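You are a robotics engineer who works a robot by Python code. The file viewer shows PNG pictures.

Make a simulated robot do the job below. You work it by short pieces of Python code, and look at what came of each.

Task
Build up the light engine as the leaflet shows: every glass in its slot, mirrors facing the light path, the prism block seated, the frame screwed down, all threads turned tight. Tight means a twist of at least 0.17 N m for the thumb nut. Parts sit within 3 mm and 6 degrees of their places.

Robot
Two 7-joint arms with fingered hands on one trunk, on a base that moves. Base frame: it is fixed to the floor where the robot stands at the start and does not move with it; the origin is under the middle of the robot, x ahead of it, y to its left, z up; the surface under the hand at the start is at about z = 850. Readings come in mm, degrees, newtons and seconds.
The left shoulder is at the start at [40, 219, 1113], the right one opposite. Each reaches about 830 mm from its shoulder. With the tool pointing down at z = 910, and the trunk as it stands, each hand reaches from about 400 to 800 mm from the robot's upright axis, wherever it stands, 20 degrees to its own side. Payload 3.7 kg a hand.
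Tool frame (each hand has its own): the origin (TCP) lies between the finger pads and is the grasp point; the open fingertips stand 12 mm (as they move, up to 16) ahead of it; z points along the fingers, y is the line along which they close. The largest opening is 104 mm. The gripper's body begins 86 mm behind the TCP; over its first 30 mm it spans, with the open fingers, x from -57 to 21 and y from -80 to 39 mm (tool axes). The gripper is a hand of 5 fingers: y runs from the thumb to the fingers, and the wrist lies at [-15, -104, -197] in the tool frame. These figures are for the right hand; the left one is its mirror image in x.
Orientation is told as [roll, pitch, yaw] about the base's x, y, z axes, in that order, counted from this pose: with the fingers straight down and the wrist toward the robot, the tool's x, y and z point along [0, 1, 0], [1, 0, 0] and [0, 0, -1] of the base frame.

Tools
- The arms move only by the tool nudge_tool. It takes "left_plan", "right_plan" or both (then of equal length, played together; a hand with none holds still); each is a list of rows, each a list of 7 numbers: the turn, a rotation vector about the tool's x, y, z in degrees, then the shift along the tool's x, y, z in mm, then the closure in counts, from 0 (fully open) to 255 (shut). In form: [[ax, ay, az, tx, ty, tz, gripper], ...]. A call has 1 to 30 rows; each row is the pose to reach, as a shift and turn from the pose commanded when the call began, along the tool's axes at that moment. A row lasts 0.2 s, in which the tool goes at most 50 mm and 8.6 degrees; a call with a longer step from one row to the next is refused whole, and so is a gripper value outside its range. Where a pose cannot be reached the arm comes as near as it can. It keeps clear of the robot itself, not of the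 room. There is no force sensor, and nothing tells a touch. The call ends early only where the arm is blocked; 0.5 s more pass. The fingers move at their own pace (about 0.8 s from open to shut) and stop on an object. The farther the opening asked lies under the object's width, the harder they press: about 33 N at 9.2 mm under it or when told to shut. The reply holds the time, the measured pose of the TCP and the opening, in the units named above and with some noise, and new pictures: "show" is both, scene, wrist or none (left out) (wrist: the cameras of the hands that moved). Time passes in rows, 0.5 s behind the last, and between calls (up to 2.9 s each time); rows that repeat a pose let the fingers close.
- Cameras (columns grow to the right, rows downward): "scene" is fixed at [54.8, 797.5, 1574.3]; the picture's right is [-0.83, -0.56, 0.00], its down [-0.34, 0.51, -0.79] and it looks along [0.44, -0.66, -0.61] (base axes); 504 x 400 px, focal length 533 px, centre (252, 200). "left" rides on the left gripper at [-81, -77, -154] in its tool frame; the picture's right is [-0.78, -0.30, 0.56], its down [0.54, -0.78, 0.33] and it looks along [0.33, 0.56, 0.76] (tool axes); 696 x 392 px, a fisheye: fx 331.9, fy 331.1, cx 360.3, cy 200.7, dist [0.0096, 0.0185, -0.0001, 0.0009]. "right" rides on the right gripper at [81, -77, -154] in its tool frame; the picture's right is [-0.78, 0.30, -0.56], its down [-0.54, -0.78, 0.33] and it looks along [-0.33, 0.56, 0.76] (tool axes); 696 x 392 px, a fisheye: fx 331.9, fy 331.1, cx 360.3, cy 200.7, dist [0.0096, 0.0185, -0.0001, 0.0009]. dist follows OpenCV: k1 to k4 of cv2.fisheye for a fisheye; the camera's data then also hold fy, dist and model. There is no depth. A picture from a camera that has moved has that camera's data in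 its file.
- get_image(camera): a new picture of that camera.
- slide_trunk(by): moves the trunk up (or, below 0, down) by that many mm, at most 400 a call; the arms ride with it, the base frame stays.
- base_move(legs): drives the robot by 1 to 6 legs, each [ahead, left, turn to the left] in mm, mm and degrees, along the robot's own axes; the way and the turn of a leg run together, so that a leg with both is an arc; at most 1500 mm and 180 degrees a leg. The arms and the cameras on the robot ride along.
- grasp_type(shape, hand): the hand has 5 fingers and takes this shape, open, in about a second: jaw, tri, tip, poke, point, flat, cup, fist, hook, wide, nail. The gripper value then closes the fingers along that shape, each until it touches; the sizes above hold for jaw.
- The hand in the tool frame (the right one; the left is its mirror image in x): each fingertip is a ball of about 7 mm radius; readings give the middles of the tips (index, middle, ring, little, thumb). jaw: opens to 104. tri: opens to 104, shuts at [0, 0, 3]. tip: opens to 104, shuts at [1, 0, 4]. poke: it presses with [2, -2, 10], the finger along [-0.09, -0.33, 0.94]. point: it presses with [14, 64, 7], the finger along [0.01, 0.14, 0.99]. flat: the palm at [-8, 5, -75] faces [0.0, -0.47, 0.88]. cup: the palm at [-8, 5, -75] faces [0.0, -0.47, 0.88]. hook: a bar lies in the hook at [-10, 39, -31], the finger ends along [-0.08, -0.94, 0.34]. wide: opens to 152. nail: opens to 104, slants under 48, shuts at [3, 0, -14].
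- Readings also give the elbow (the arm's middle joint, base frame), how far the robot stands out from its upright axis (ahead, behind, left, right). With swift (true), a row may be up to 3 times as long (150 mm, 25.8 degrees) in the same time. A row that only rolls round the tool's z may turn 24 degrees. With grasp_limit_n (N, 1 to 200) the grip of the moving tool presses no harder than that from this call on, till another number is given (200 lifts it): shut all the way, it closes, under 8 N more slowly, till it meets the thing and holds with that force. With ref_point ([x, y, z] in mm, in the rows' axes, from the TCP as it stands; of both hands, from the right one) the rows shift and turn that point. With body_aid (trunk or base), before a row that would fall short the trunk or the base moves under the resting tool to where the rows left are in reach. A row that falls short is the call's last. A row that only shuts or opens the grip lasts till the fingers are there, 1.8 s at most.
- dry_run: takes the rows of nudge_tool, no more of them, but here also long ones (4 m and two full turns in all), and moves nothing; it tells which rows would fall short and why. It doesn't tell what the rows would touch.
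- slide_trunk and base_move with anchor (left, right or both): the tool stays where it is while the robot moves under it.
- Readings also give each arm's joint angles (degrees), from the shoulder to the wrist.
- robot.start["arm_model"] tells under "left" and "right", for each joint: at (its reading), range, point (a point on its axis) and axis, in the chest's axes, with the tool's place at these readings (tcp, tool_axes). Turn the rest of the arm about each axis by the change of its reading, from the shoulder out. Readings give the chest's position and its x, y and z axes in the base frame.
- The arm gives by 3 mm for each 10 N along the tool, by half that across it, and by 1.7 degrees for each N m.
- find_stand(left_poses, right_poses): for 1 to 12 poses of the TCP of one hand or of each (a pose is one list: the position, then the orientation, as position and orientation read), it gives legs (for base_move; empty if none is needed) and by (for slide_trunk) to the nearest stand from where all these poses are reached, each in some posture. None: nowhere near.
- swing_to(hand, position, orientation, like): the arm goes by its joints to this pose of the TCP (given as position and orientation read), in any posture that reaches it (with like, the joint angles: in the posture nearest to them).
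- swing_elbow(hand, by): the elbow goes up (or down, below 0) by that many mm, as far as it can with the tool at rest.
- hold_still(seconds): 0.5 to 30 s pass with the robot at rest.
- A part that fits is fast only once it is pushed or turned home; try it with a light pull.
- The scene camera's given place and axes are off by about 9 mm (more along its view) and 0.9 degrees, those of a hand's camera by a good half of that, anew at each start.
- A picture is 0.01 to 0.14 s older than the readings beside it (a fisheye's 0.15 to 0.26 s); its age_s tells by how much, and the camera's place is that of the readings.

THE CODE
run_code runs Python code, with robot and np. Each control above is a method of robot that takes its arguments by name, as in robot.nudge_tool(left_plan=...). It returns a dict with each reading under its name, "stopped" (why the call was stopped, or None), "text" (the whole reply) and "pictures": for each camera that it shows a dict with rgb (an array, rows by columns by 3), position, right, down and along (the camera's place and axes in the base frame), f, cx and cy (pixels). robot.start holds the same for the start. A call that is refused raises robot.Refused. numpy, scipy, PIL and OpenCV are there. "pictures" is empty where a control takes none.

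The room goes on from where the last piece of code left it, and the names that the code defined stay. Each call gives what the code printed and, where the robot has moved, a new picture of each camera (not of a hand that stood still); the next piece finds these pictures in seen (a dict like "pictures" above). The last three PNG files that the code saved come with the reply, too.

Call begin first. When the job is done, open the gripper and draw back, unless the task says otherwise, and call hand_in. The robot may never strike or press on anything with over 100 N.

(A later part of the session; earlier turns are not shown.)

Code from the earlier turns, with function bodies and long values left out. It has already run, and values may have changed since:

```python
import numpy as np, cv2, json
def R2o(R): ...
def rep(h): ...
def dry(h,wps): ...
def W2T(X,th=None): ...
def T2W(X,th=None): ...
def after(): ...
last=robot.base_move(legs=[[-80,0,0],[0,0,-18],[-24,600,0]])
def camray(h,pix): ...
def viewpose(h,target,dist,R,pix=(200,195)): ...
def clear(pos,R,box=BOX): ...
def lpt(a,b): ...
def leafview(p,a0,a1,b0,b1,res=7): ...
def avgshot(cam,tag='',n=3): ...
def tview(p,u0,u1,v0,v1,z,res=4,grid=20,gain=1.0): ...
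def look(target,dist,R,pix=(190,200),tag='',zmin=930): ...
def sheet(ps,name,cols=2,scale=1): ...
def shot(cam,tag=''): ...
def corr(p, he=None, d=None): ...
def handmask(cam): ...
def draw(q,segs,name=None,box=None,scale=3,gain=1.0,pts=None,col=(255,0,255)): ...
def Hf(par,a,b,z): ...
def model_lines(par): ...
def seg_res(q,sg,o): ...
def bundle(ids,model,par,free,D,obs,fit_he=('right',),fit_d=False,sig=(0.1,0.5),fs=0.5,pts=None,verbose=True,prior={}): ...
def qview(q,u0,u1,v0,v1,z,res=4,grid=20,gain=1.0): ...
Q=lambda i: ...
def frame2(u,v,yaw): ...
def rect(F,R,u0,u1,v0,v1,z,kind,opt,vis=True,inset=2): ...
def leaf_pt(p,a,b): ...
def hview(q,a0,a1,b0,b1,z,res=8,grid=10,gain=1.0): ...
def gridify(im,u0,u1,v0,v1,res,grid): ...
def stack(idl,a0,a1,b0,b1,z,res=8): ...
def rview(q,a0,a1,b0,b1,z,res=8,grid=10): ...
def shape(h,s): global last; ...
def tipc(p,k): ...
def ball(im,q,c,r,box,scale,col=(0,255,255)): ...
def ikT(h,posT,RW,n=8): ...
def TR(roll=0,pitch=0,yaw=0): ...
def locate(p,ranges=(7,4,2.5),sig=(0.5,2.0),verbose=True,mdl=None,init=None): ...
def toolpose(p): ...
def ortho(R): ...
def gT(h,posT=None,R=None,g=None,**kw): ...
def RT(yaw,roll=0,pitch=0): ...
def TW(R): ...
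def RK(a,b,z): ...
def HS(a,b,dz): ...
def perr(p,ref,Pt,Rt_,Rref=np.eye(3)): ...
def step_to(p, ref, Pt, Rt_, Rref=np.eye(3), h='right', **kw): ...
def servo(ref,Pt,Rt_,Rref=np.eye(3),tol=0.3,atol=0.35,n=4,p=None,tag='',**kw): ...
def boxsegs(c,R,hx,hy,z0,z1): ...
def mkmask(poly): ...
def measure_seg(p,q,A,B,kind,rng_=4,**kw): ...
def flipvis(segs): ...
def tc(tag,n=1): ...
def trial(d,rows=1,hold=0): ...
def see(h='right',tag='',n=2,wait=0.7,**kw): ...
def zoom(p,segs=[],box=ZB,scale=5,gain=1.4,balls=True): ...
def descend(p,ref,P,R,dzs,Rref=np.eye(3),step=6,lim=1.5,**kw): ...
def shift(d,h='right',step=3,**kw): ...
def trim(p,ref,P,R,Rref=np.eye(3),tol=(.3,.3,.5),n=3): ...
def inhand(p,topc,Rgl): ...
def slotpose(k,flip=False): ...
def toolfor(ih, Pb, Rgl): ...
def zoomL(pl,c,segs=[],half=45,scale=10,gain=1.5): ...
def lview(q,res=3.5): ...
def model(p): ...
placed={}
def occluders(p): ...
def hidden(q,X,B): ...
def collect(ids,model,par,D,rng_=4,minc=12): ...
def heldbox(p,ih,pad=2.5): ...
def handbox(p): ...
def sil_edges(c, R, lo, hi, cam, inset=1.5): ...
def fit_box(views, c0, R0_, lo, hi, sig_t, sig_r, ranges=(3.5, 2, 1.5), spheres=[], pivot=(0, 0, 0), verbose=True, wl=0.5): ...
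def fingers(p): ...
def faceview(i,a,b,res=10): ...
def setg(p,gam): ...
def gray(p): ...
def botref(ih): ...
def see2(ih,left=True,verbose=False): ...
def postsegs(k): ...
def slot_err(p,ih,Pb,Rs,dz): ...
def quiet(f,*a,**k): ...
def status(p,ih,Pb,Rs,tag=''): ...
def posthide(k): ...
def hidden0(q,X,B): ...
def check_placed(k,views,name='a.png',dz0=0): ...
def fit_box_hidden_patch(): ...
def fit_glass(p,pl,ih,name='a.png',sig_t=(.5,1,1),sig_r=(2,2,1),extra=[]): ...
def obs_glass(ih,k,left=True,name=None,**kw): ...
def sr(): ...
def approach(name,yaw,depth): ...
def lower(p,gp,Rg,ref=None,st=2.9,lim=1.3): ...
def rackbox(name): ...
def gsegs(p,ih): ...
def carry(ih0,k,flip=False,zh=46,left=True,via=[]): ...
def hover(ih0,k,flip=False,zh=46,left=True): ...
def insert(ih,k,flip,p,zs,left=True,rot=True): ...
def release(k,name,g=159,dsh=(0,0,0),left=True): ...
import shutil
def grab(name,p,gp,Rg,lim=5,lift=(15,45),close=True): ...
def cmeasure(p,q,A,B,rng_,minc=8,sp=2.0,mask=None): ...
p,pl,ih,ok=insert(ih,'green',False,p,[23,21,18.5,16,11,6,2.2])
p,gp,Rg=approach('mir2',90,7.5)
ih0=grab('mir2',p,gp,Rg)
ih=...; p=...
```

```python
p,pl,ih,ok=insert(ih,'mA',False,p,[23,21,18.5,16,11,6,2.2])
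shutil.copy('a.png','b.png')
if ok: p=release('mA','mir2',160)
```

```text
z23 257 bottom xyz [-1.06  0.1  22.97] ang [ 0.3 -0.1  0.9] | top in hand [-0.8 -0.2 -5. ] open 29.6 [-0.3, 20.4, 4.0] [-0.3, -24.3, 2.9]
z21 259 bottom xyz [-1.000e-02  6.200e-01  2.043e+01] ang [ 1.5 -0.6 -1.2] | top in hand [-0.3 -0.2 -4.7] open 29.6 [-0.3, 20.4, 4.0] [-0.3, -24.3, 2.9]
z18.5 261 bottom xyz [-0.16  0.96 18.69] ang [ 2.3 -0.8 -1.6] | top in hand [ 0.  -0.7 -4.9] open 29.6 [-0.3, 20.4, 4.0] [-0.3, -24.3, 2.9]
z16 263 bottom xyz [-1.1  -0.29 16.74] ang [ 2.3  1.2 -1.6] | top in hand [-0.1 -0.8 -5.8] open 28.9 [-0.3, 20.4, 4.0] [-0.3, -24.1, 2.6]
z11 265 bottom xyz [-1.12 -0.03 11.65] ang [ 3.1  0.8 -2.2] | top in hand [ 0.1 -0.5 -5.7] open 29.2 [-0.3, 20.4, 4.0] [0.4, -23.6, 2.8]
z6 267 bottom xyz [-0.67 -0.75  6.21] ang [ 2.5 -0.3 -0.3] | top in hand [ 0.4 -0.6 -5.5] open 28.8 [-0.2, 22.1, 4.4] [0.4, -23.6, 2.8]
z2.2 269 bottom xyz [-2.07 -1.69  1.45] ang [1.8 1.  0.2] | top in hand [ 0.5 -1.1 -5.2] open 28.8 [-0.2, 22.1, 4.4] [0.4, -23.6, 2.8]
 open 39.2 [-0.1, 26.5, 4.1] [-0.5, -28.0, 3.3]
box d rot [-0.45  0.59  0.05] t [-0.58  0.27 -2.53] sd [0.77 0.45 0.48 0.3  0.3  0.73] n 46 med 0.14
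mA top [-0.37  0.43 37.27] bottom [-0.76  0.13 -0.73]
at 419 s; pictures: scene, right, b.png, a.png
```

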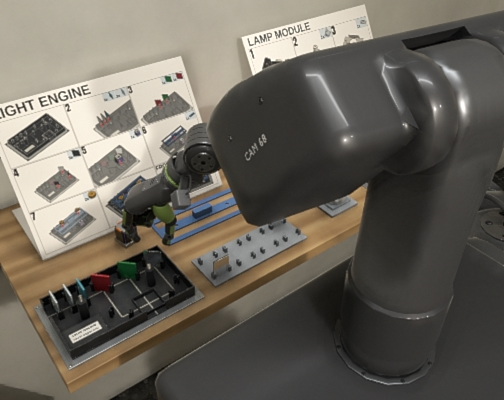

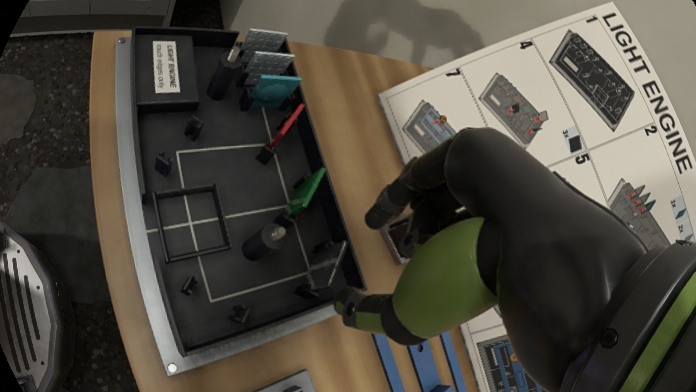

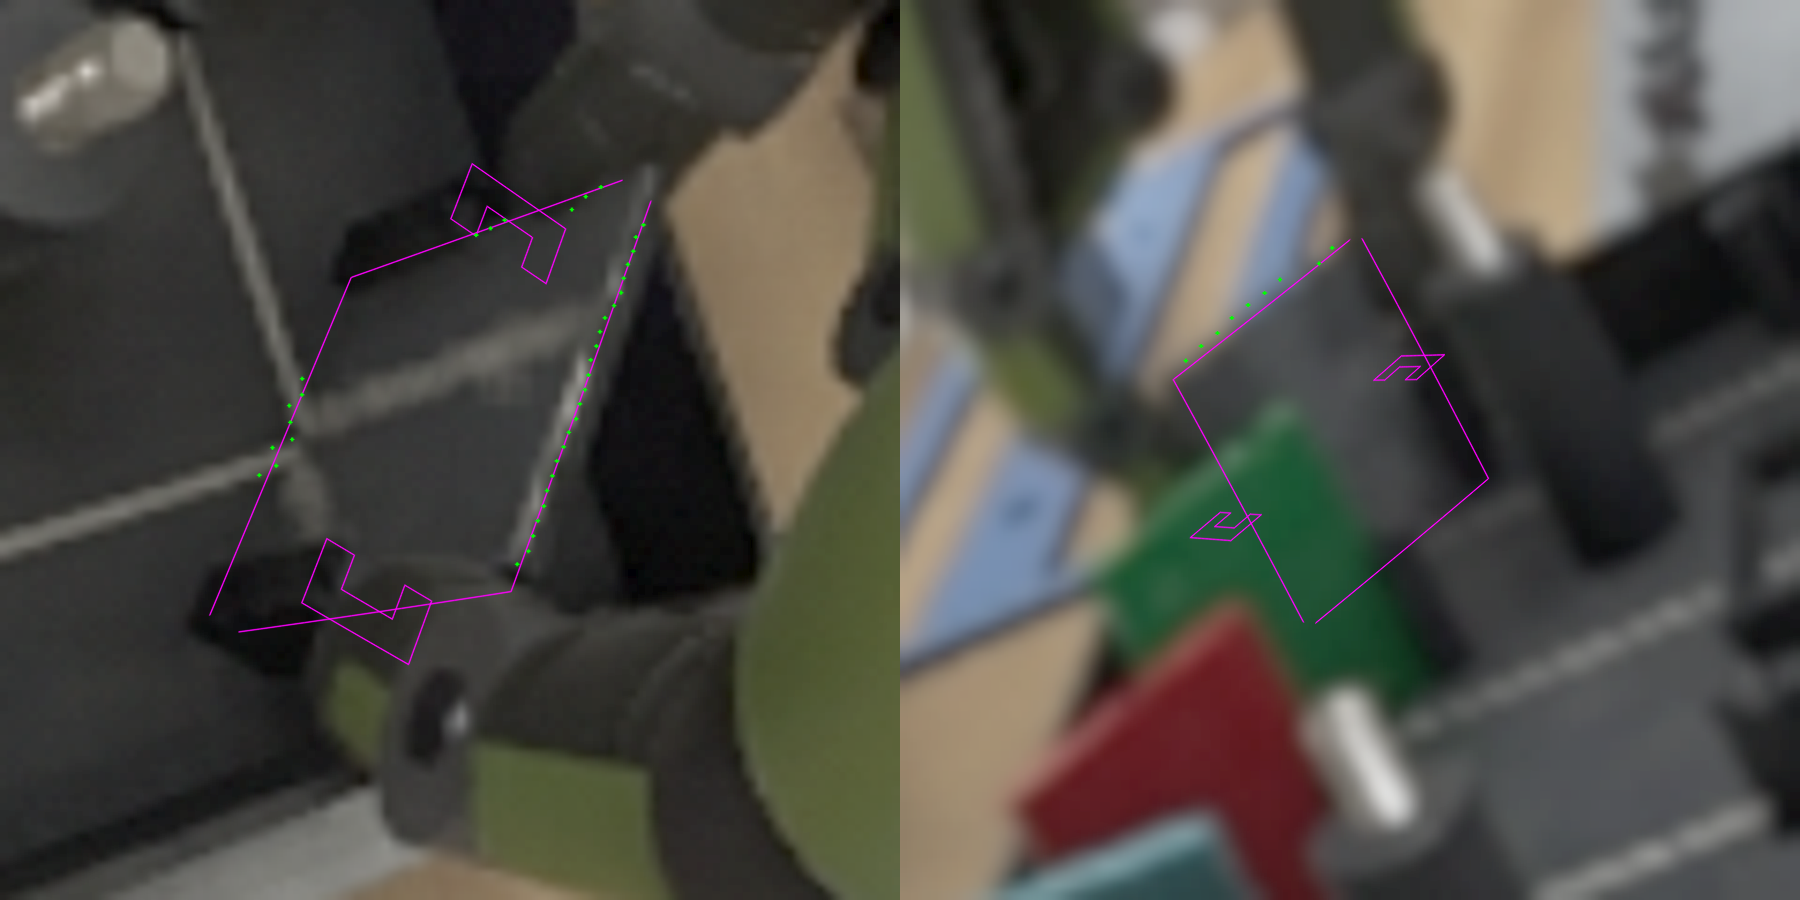

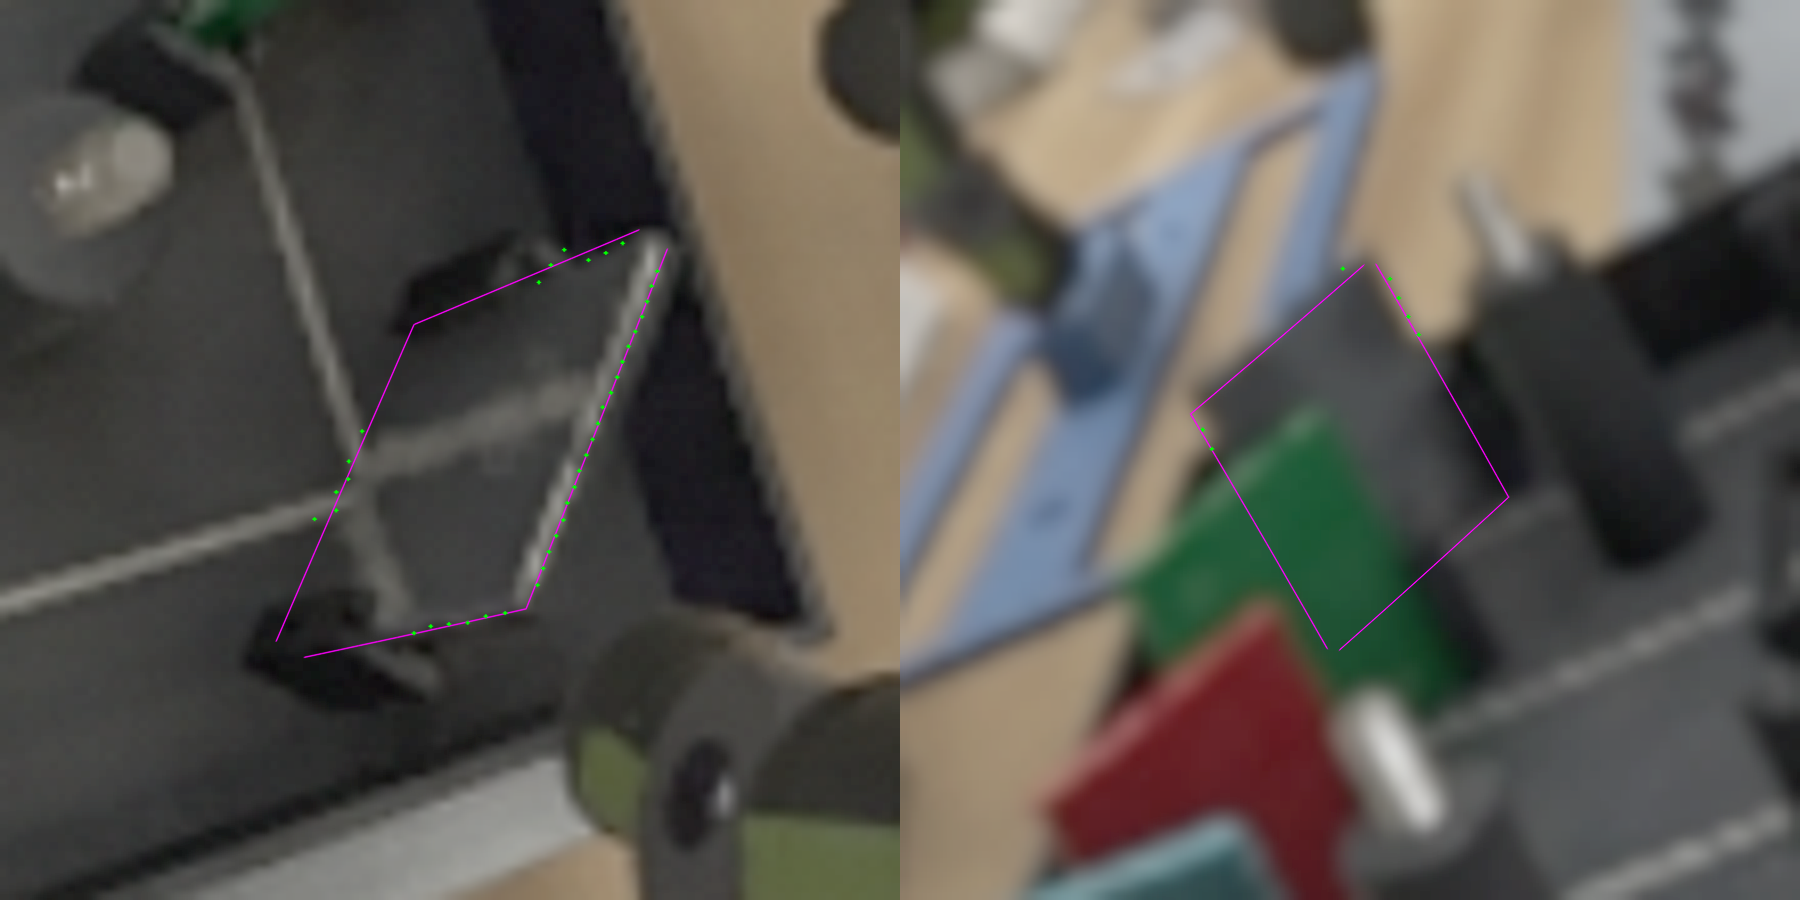

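```python
shift([0,0,35],step=12); CW=None
p,gp,Rg=approach('mir1',90,7.5)
p=lower(p,gp,Rg)
ih0=grab('mir1',p,gp,Rg)
shift([0,0,25],step=12)
# rack: mirror normal is -x of the glass axes
Pb,Rs=slotpose('mC'); print('normal',-Rs[:,0].round(2)); t,R=toolfor(ih0,Pb+[0,0,82],Rs); print(t.round(1),R2o(R).round(1))
print(dry('right',[(T2W([400,400,975]),TR(0,0,20)),(T2W([400,400,975]),TW(R)),(T2W(t),TW(R)),(T2W(t-[0,0,80]),TW(R))]))
for z in(975,893): print([(np.round(q).astype(int).tolist(),round(m)) for q,m in ikT('right',[t[0],t[1],z],TW(R),6)])
```

```text
right t 422.3 pos [490.9 247.5 973. ] ori [0.2, -0.1, 71.4] open 39.2 err [-0.4 -1.3  0.1] [ 0.2  0.2 -0.1]
[79.8, 49.5, -80.8, 87.9, 113.6, -68.8, -56.8]
 hover [-0.15 -0.47 -0.8 ] [ 0.01 -0.    0.11] 39.2 [-0.1, 26.5, 4.1] [-0.5, -28.0, 3.3]
 lower 275 [-0.92 -0.31 16.97] [ 0.01 -0.    0.11]
 lower 276 [ 0.55 -0.43 10.68] [ 0.02 -0.02  0.11]
 lower 277 [-0.17  0.75  5.76] [0.01 0.01 0.11]
 lower 278 [-0.11  0.41 -0.56] [0.05 0.01 0.13]
 closed 28.5 [0.0, 22.3, 3.7] [-0.5, -22.7, 2.6] top in hand [-0.41 -0.13 -4.53]
normal [0.71 0.71 0.  ]
[401.8 486.  974. ] [  0.   -0.1 -44.8]
every row is in reach
right fingertips at the last pose, as now bent (base frame): [[545.0, 314.0, 890.0], [526.0, 331.0, 951.0], [510.0, 325.0, 958.0], [500.0, 321.0, 963.0], [526.0, 353.0, 891.0]]
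[([105, 15, -113, 98, -108, 91, -52], 24), ([101, 16, -110, 98, 69, -95, 127], 20), ([35, -21, -19, 98, -46, -115, 44], 0)]
[([95, 13, -118, 94, -116, 87, -47], 28)]
at 441 s; pictures: scene, right, c.png
```

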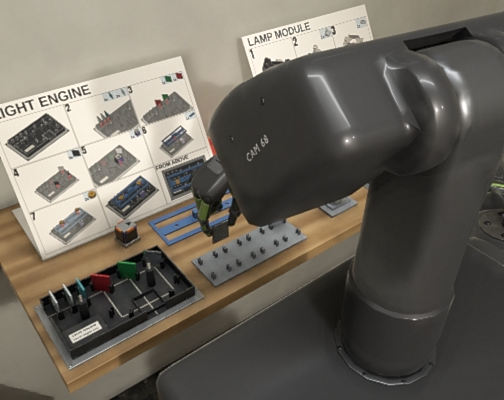

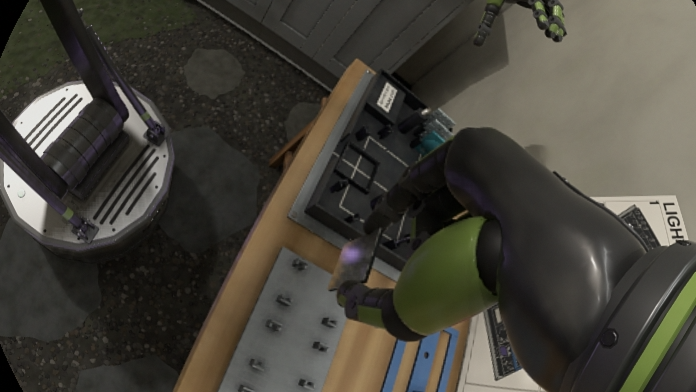

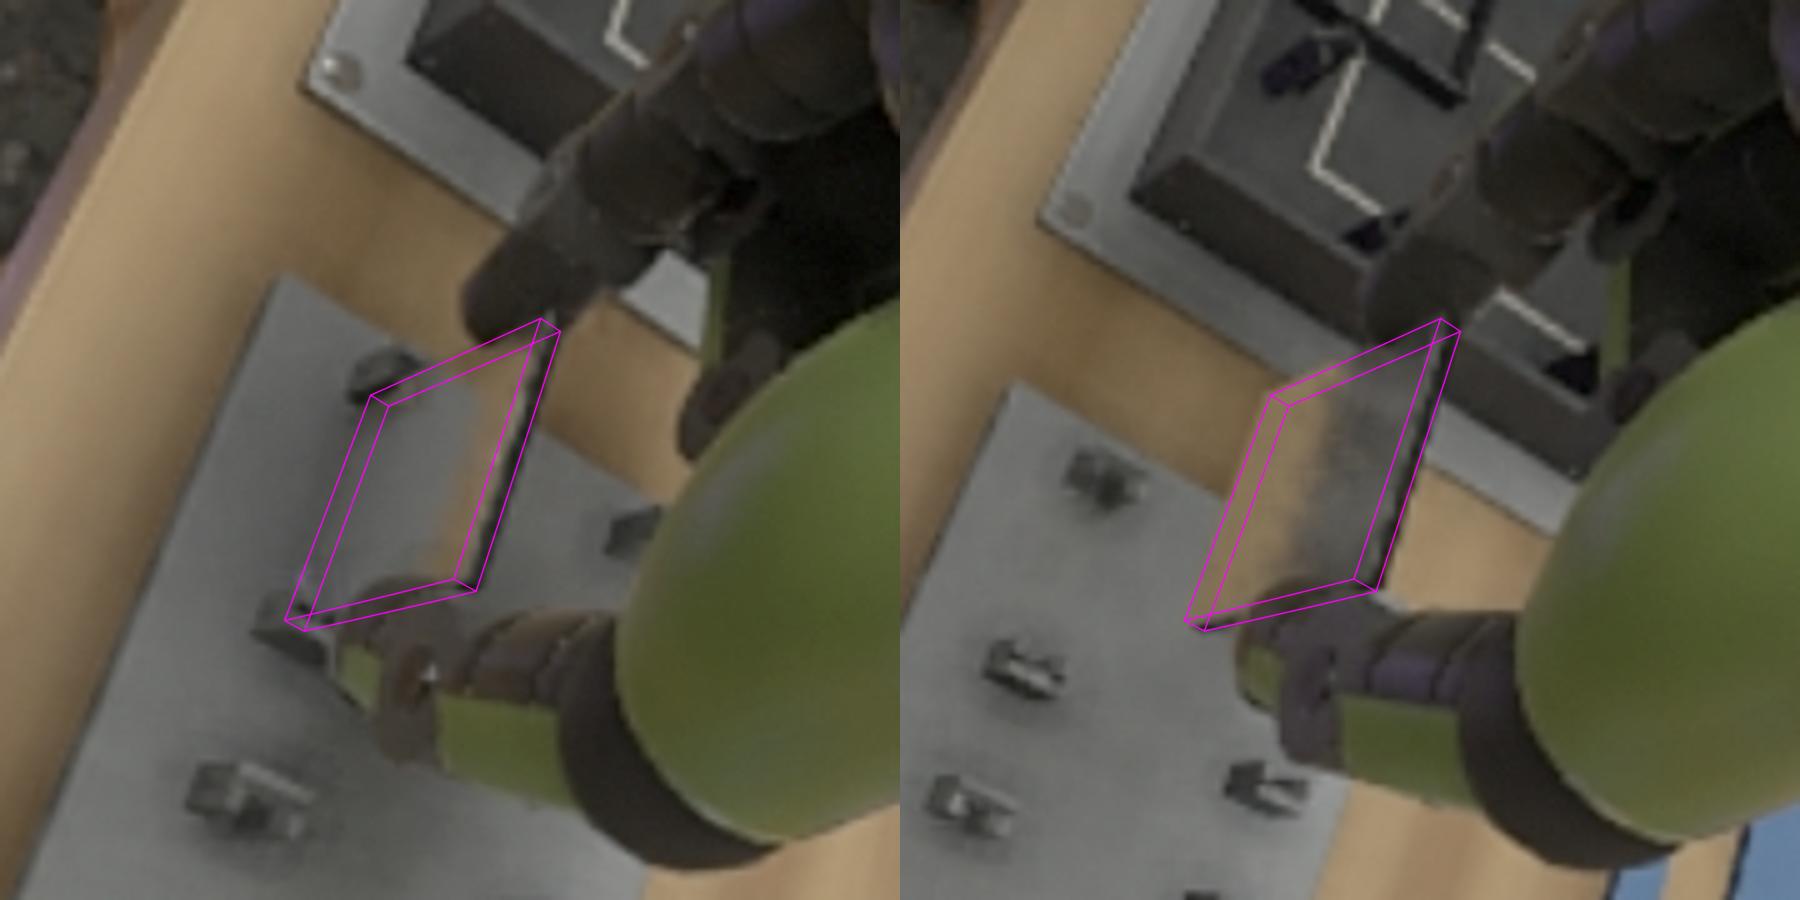

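```python
gT('right',[400,400,975],TR(0,0,20),step=25,astep=6); gT('right',[400,400,975],TW(R),step=25,astep=6); print(last['right_joint angles'],W2T(last['right_elbow']))
p,pl,ih=obs_glass(ih0,None,True,'b.png',sig_t=(.5,1,1)); print(ih[0].round(2),botref(ih).round(2))
gT('right',t,TW(R),step=20); print(last['right_joint angles'],W2T(last['right_elbow']))
p,pl,ih2=obs_glass(ih,None,True,'a.png',sig_t=(.5,1,1)); print(ih2[0].round(2),botref(ih2).round(2))
```

```text
right t 443.7 pos [506.6 251.7 974.2] ori [0.2, 0.0, 1.1] open 31.4 err [-0.   0.1 -0.8] [ 0.2  0.  -0.3]
right t 446.3 pos [505.6 251.8 975.1] ori [-0.3, 0.0, -63.8] open 31.4 err [-1.   0.2  0.1] [-0.1  0.3 -0.4]
[86.3, 33.9, -89.2, 106.9, 53.3, -106.8, 113.9] [ 212.00545767  188.40298808 1172.9       ]
[-0.83  0.15 -5.15] [-0.23 -0.52 32.84]
right t 448.7 pos [535.8 333.8 972.8] ori [0.0, 0.0, -63.6] open 30.7 err [ 0.1  1.3 -1.2] [ 0.1  0.  -0.2]
[93.3, 18.5, -98.3, 98.1, 61.5, -103.6, 123.4] [ 243.0037984   268.77582474 1211.4       ]
[-0.89  0.64 -4.63] [-0.28  0.14 33.36]
at 449 s; pictures: scene, right, b.png, a.png
```

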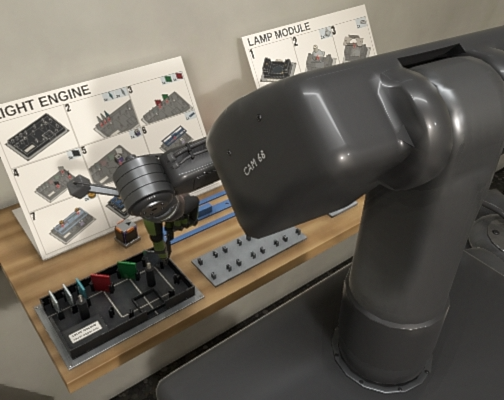

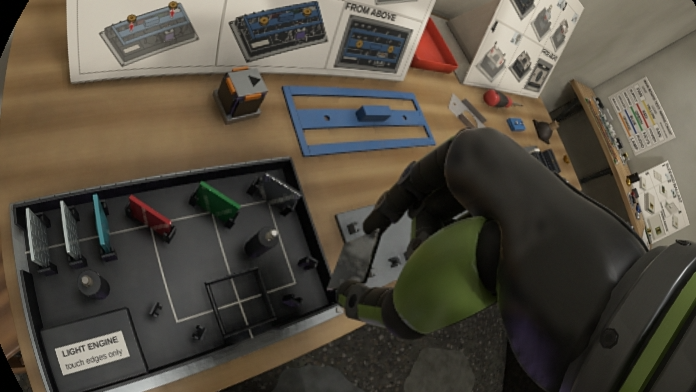

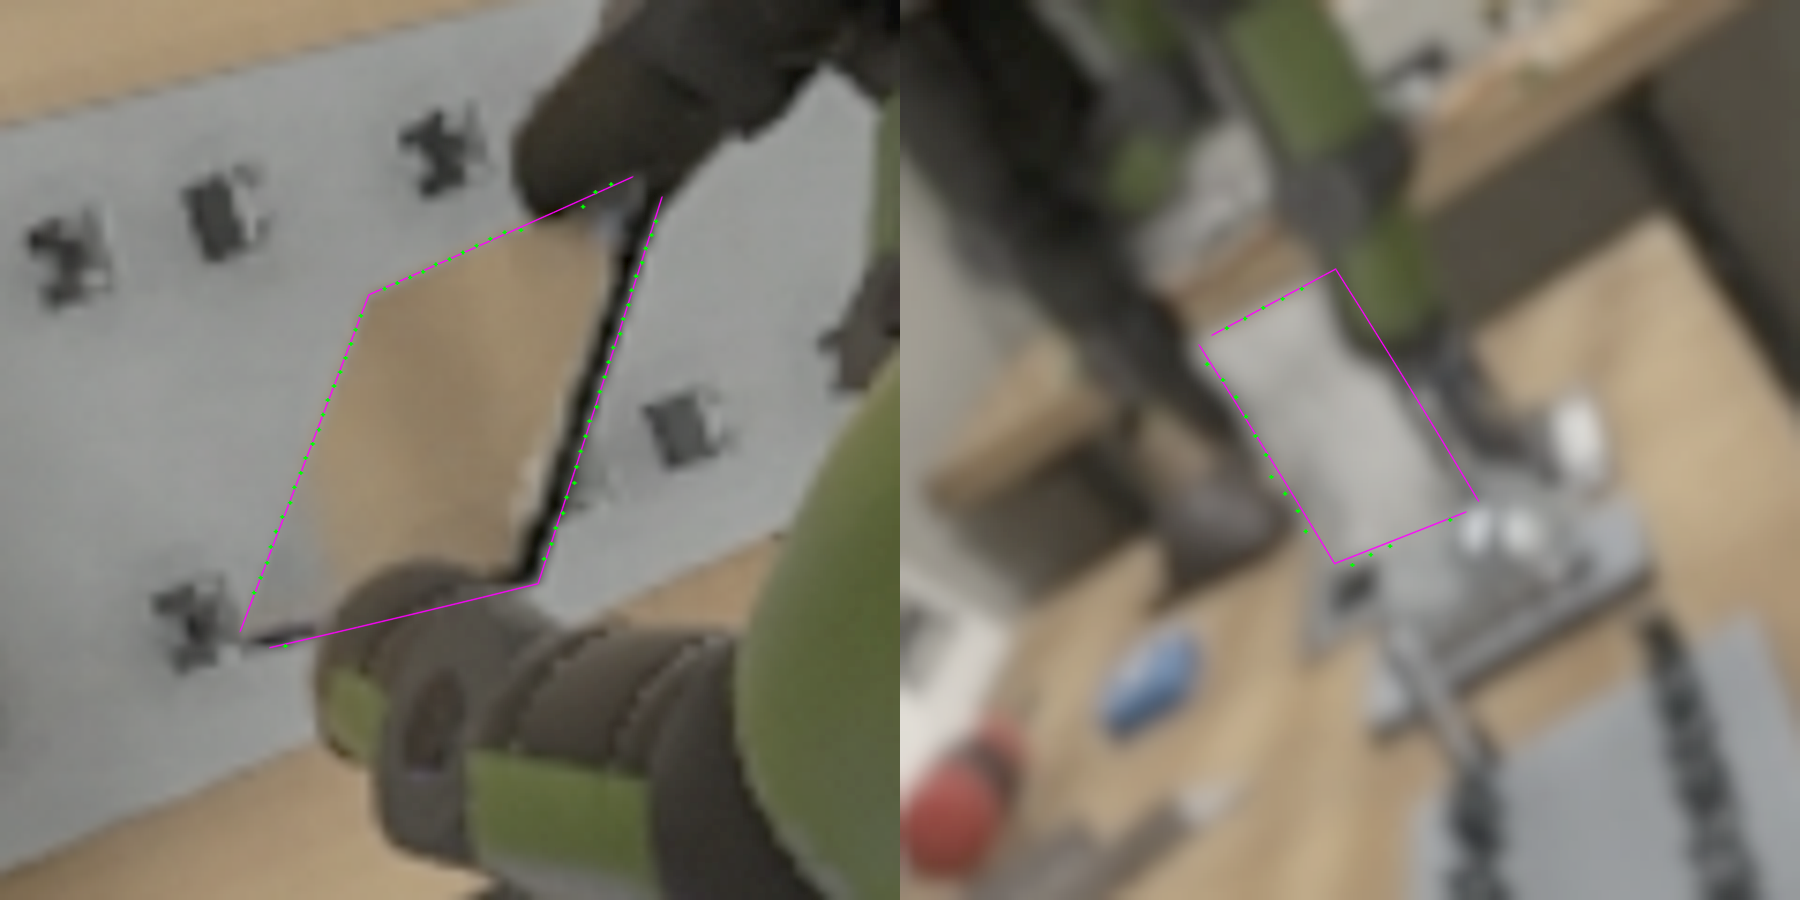

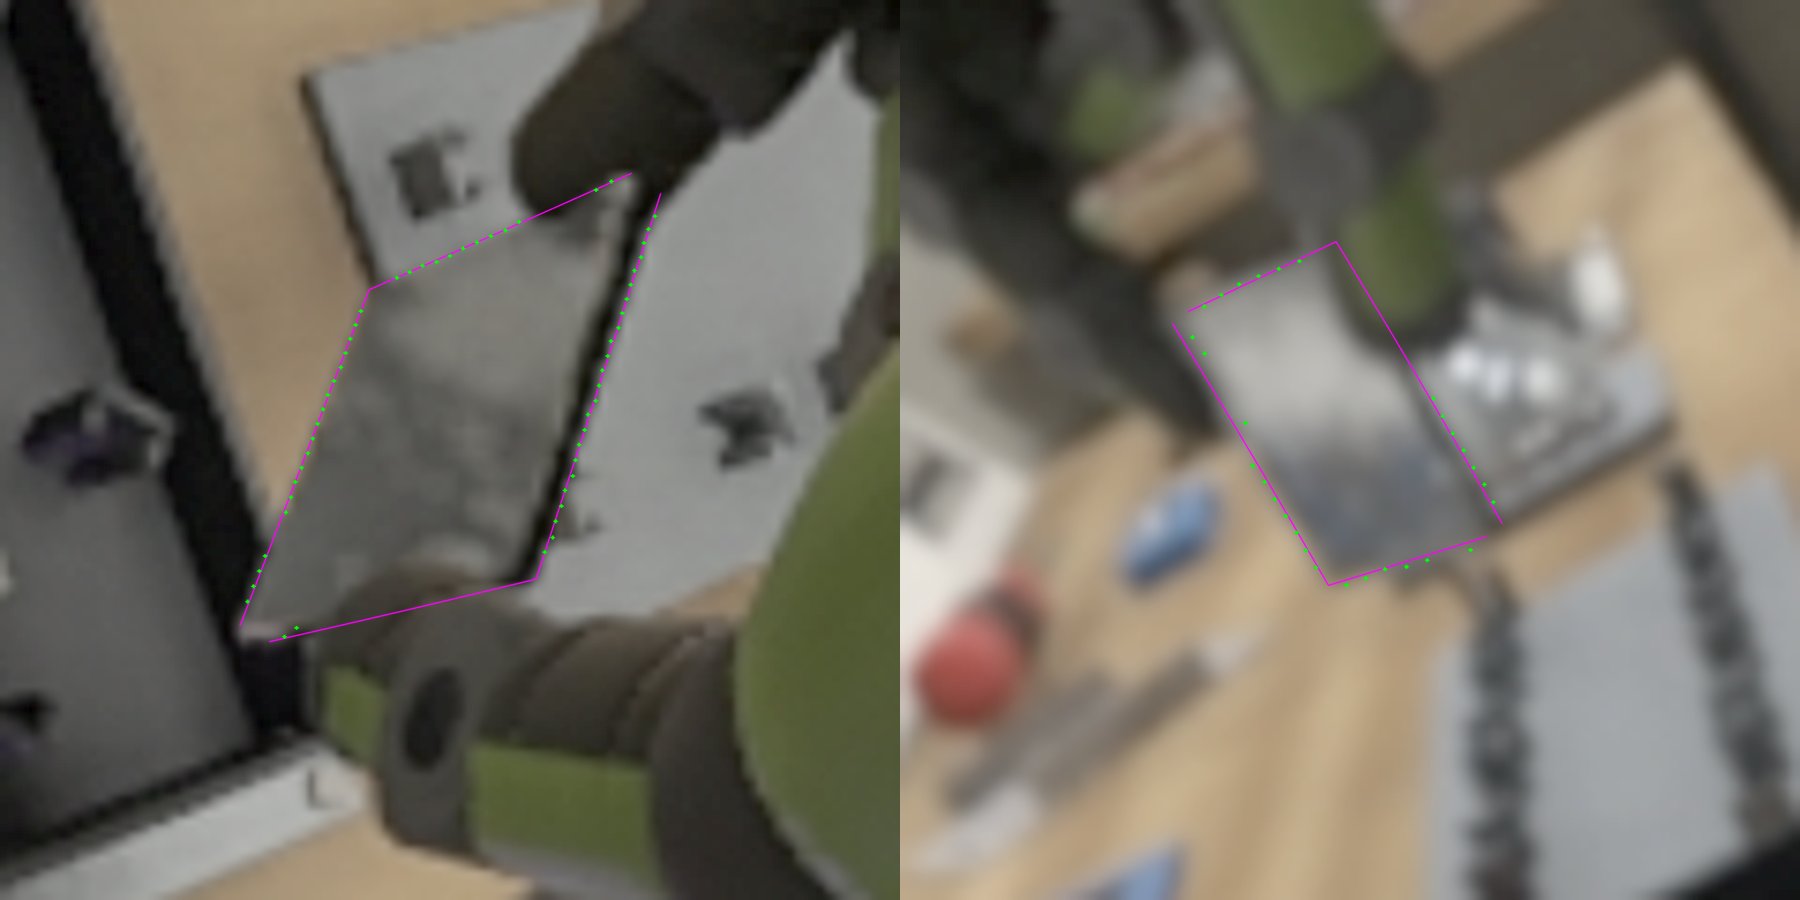

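```python
FREEZE=False
def obs_glass(ih,k,left=True,name=None,**kw):
    p,pl=see2(ih,left)
    for v in(p,pl):
        if v is not None: v['hide']=(posthide(k) if k else [])+occluders({'placed':list(placed)})
    if FREEZE: kw=dict(sig_t=(.003,.003,.003),sig_r=(.003,.003,.003))
    ih2=quiet(fit_glass,p,pl,ih,name,extra=postsegs(k) if k else [],**kw); return p,pl,(ih if FREEZE else ih2)
ih=ih2; FREEZE=True
step_to(p,botref(ih),Pb+[0,0,27],Rs,ih[1],step=8)
p,pl,ih=obs_glass(ih,'mC',True,'b.png'); status(p,ih,Pb,Rs,'low')
p,pl,ih,ok=insert(ih,'mC',False,p,[24,22,21],rot=False)
```

```text
low 285 bottom xyz [ 0.34 -0.36 27.73] ang [0.  0.1 0.1] | top in hand [-0.9  0.6 -4.6] open 30.2 [-0.5, 21.4, 3.4] [-0.7, -22.8, 3.7]
z24 287 bottom xyz [ 0.66  1.33 24.57] ang [0.  0.1 0.1] | top in hand [-0.9  0.6 -4.6] open 30.2 [-0.5, 21.4, 3.4] [-0.7, -22.8, 3.7]
z22 289 bottom xyz [-0.65  0.36 21.59] ang [0.  0.1 0.1] | top in hand [-0.9  0.6 -4.6] open 30.2 [-0.5, 21.4, 3.4] [-0.7, -22.8, 3.7]
z21 291 bottom xyz [-0.61  0.44 21.57] ang [0.  0.1 0.1] | top in hand [-0.9  0.6 -4.6] open 30.2 [-0.5, 21.4, 3.4] [-0.7, -22.8, 3.7]
at 457 s; pictures: scene, right, b.png, a.png
```

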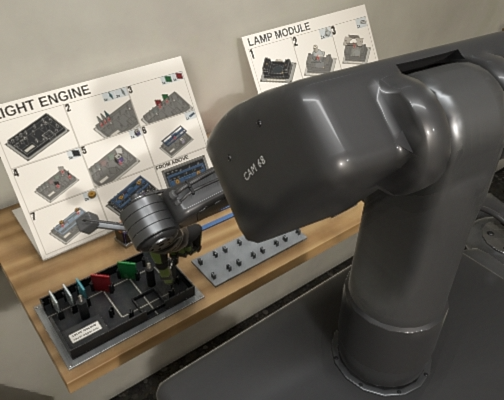

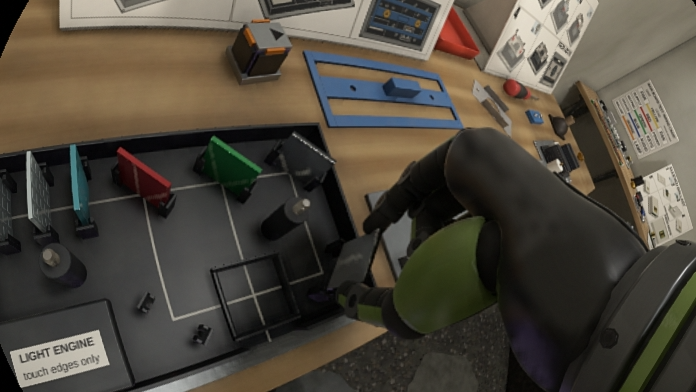

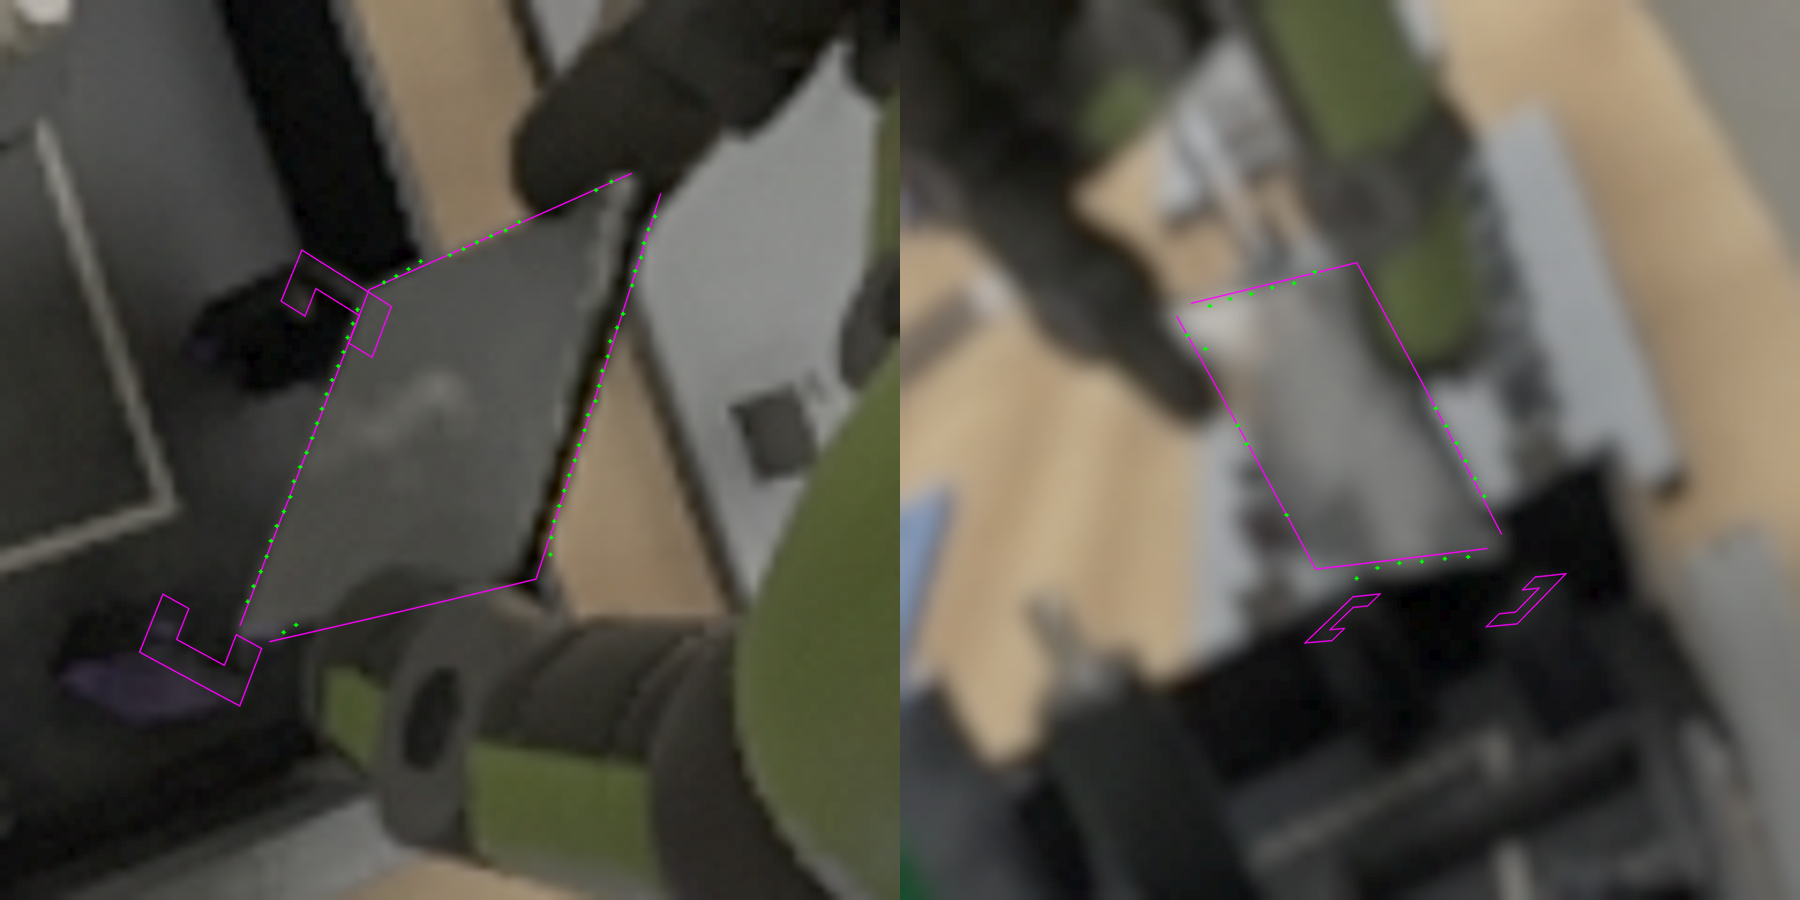

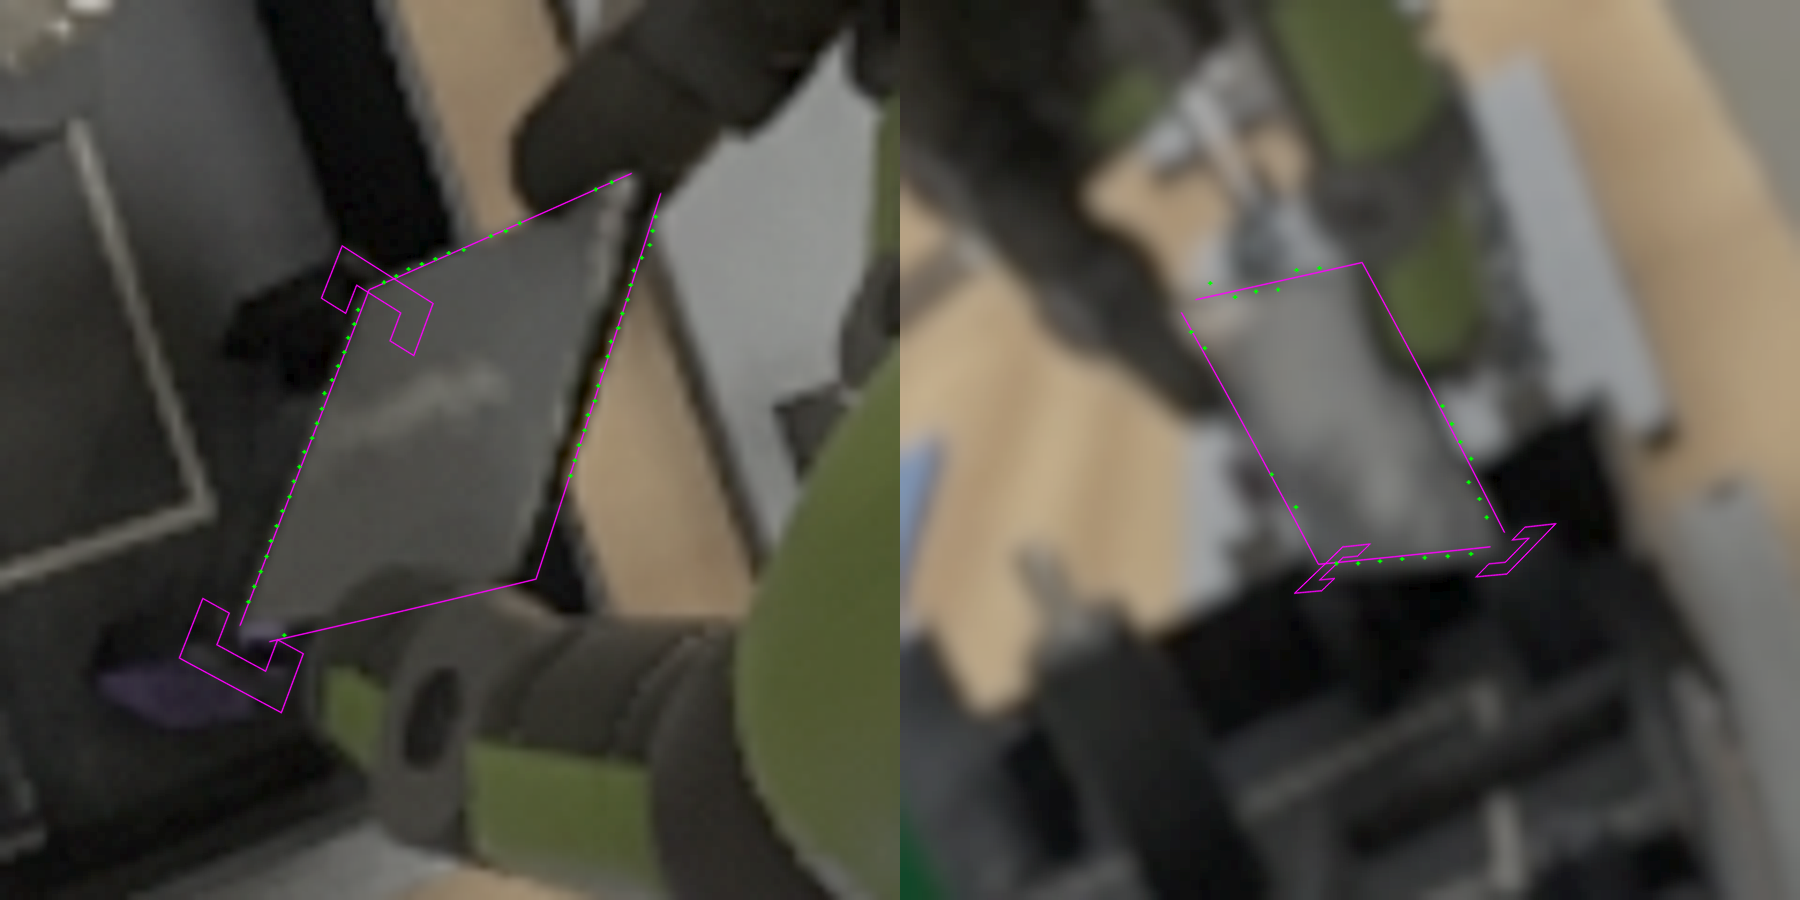

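```python
FREEZE=False
p,pl,ih,ok=insert(ih,'mC',False,p,[18.5,16,11,6,2.2],rot=False)
shutil.copy('a.png','b.png')
if ok: p=release('mC','mir1',160)
```

```text
z18.5 293 bottom xyz [ 0.64 -0.72 20.3 ] ang [0.2 0.4 0.2] | top in hand [-1.   0.7 -4.4] open 30.2 [-0.5, 21.4, 3.4] [-0.7, -22.8, 3.7]
z18.5 295 bottom xyz [ 0.24  0.59 20.98] ang [0.3 0.4 0.2] | top in hand [-1.1  0.8 -4.2] open 30.2 [-0.5, 21.4, 3.4] [-0.7, -22.8, 3.7]
z18.5 297 bottom xyz [-0.07  0.17 18.11] ang [0.4 1.6 0.1] | top in hand [-1.4  0.8 -4. ] open 30.2 [-0.5, 21.4, 3.4] [-0.7, -22.8, 3.7]
z16 299 bottom xyz [-0.1   0.5  16.09] ang [0.2 2.8 0.1] | top in hand [-1.6  0.9 -4.1] open 30.2 [-0.5, 21.4, 3.4] [-0.7, -22.8, 3.7]
z11 301 bottom xyz [-0.35  0.44 11.53] ang [-0.2  3.6 -0.2] | top in hand [-1.6  1.2 -4.2] open 30.1 [-0.5, 21.4, 3.4] [-0.7, -22.8, 3.7]
z6 303 bottom xyz [0.29 1.13 4.12] ang [ 0.4  0.9 -0.7] | top in hand [-0.8  0.9 -2.7] open 30.1 [-0.5, 21.4, 3.4] [-0.7, -22.8, 3.7]
z2.2 305 bottom xyz [0.78 0.96 1.75] ang [ 0.2 -0.7 -0.1] | top in hand [-0.6  0.8 -2.4] open 30.1 [-0.5, 21.4, 3.4] [-0.7, -22.8, 3.7]
 open 39.9 [-0.1, 26.8, 4.1] [-0.2, -28.8, 3.0]
box d rot [-0.21 -1.32 -0.39] t [-0.18  0.25 -2.95] sd [0.76 0.28 0.41 0.32 0.37 0.8 ] n 48 med 0.1
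mC top [-0.64  0.32 36.85] bottom [ 0.24  0.18 -1.14]
at 473 s; pictures: scene, right, b.png, a.png
```

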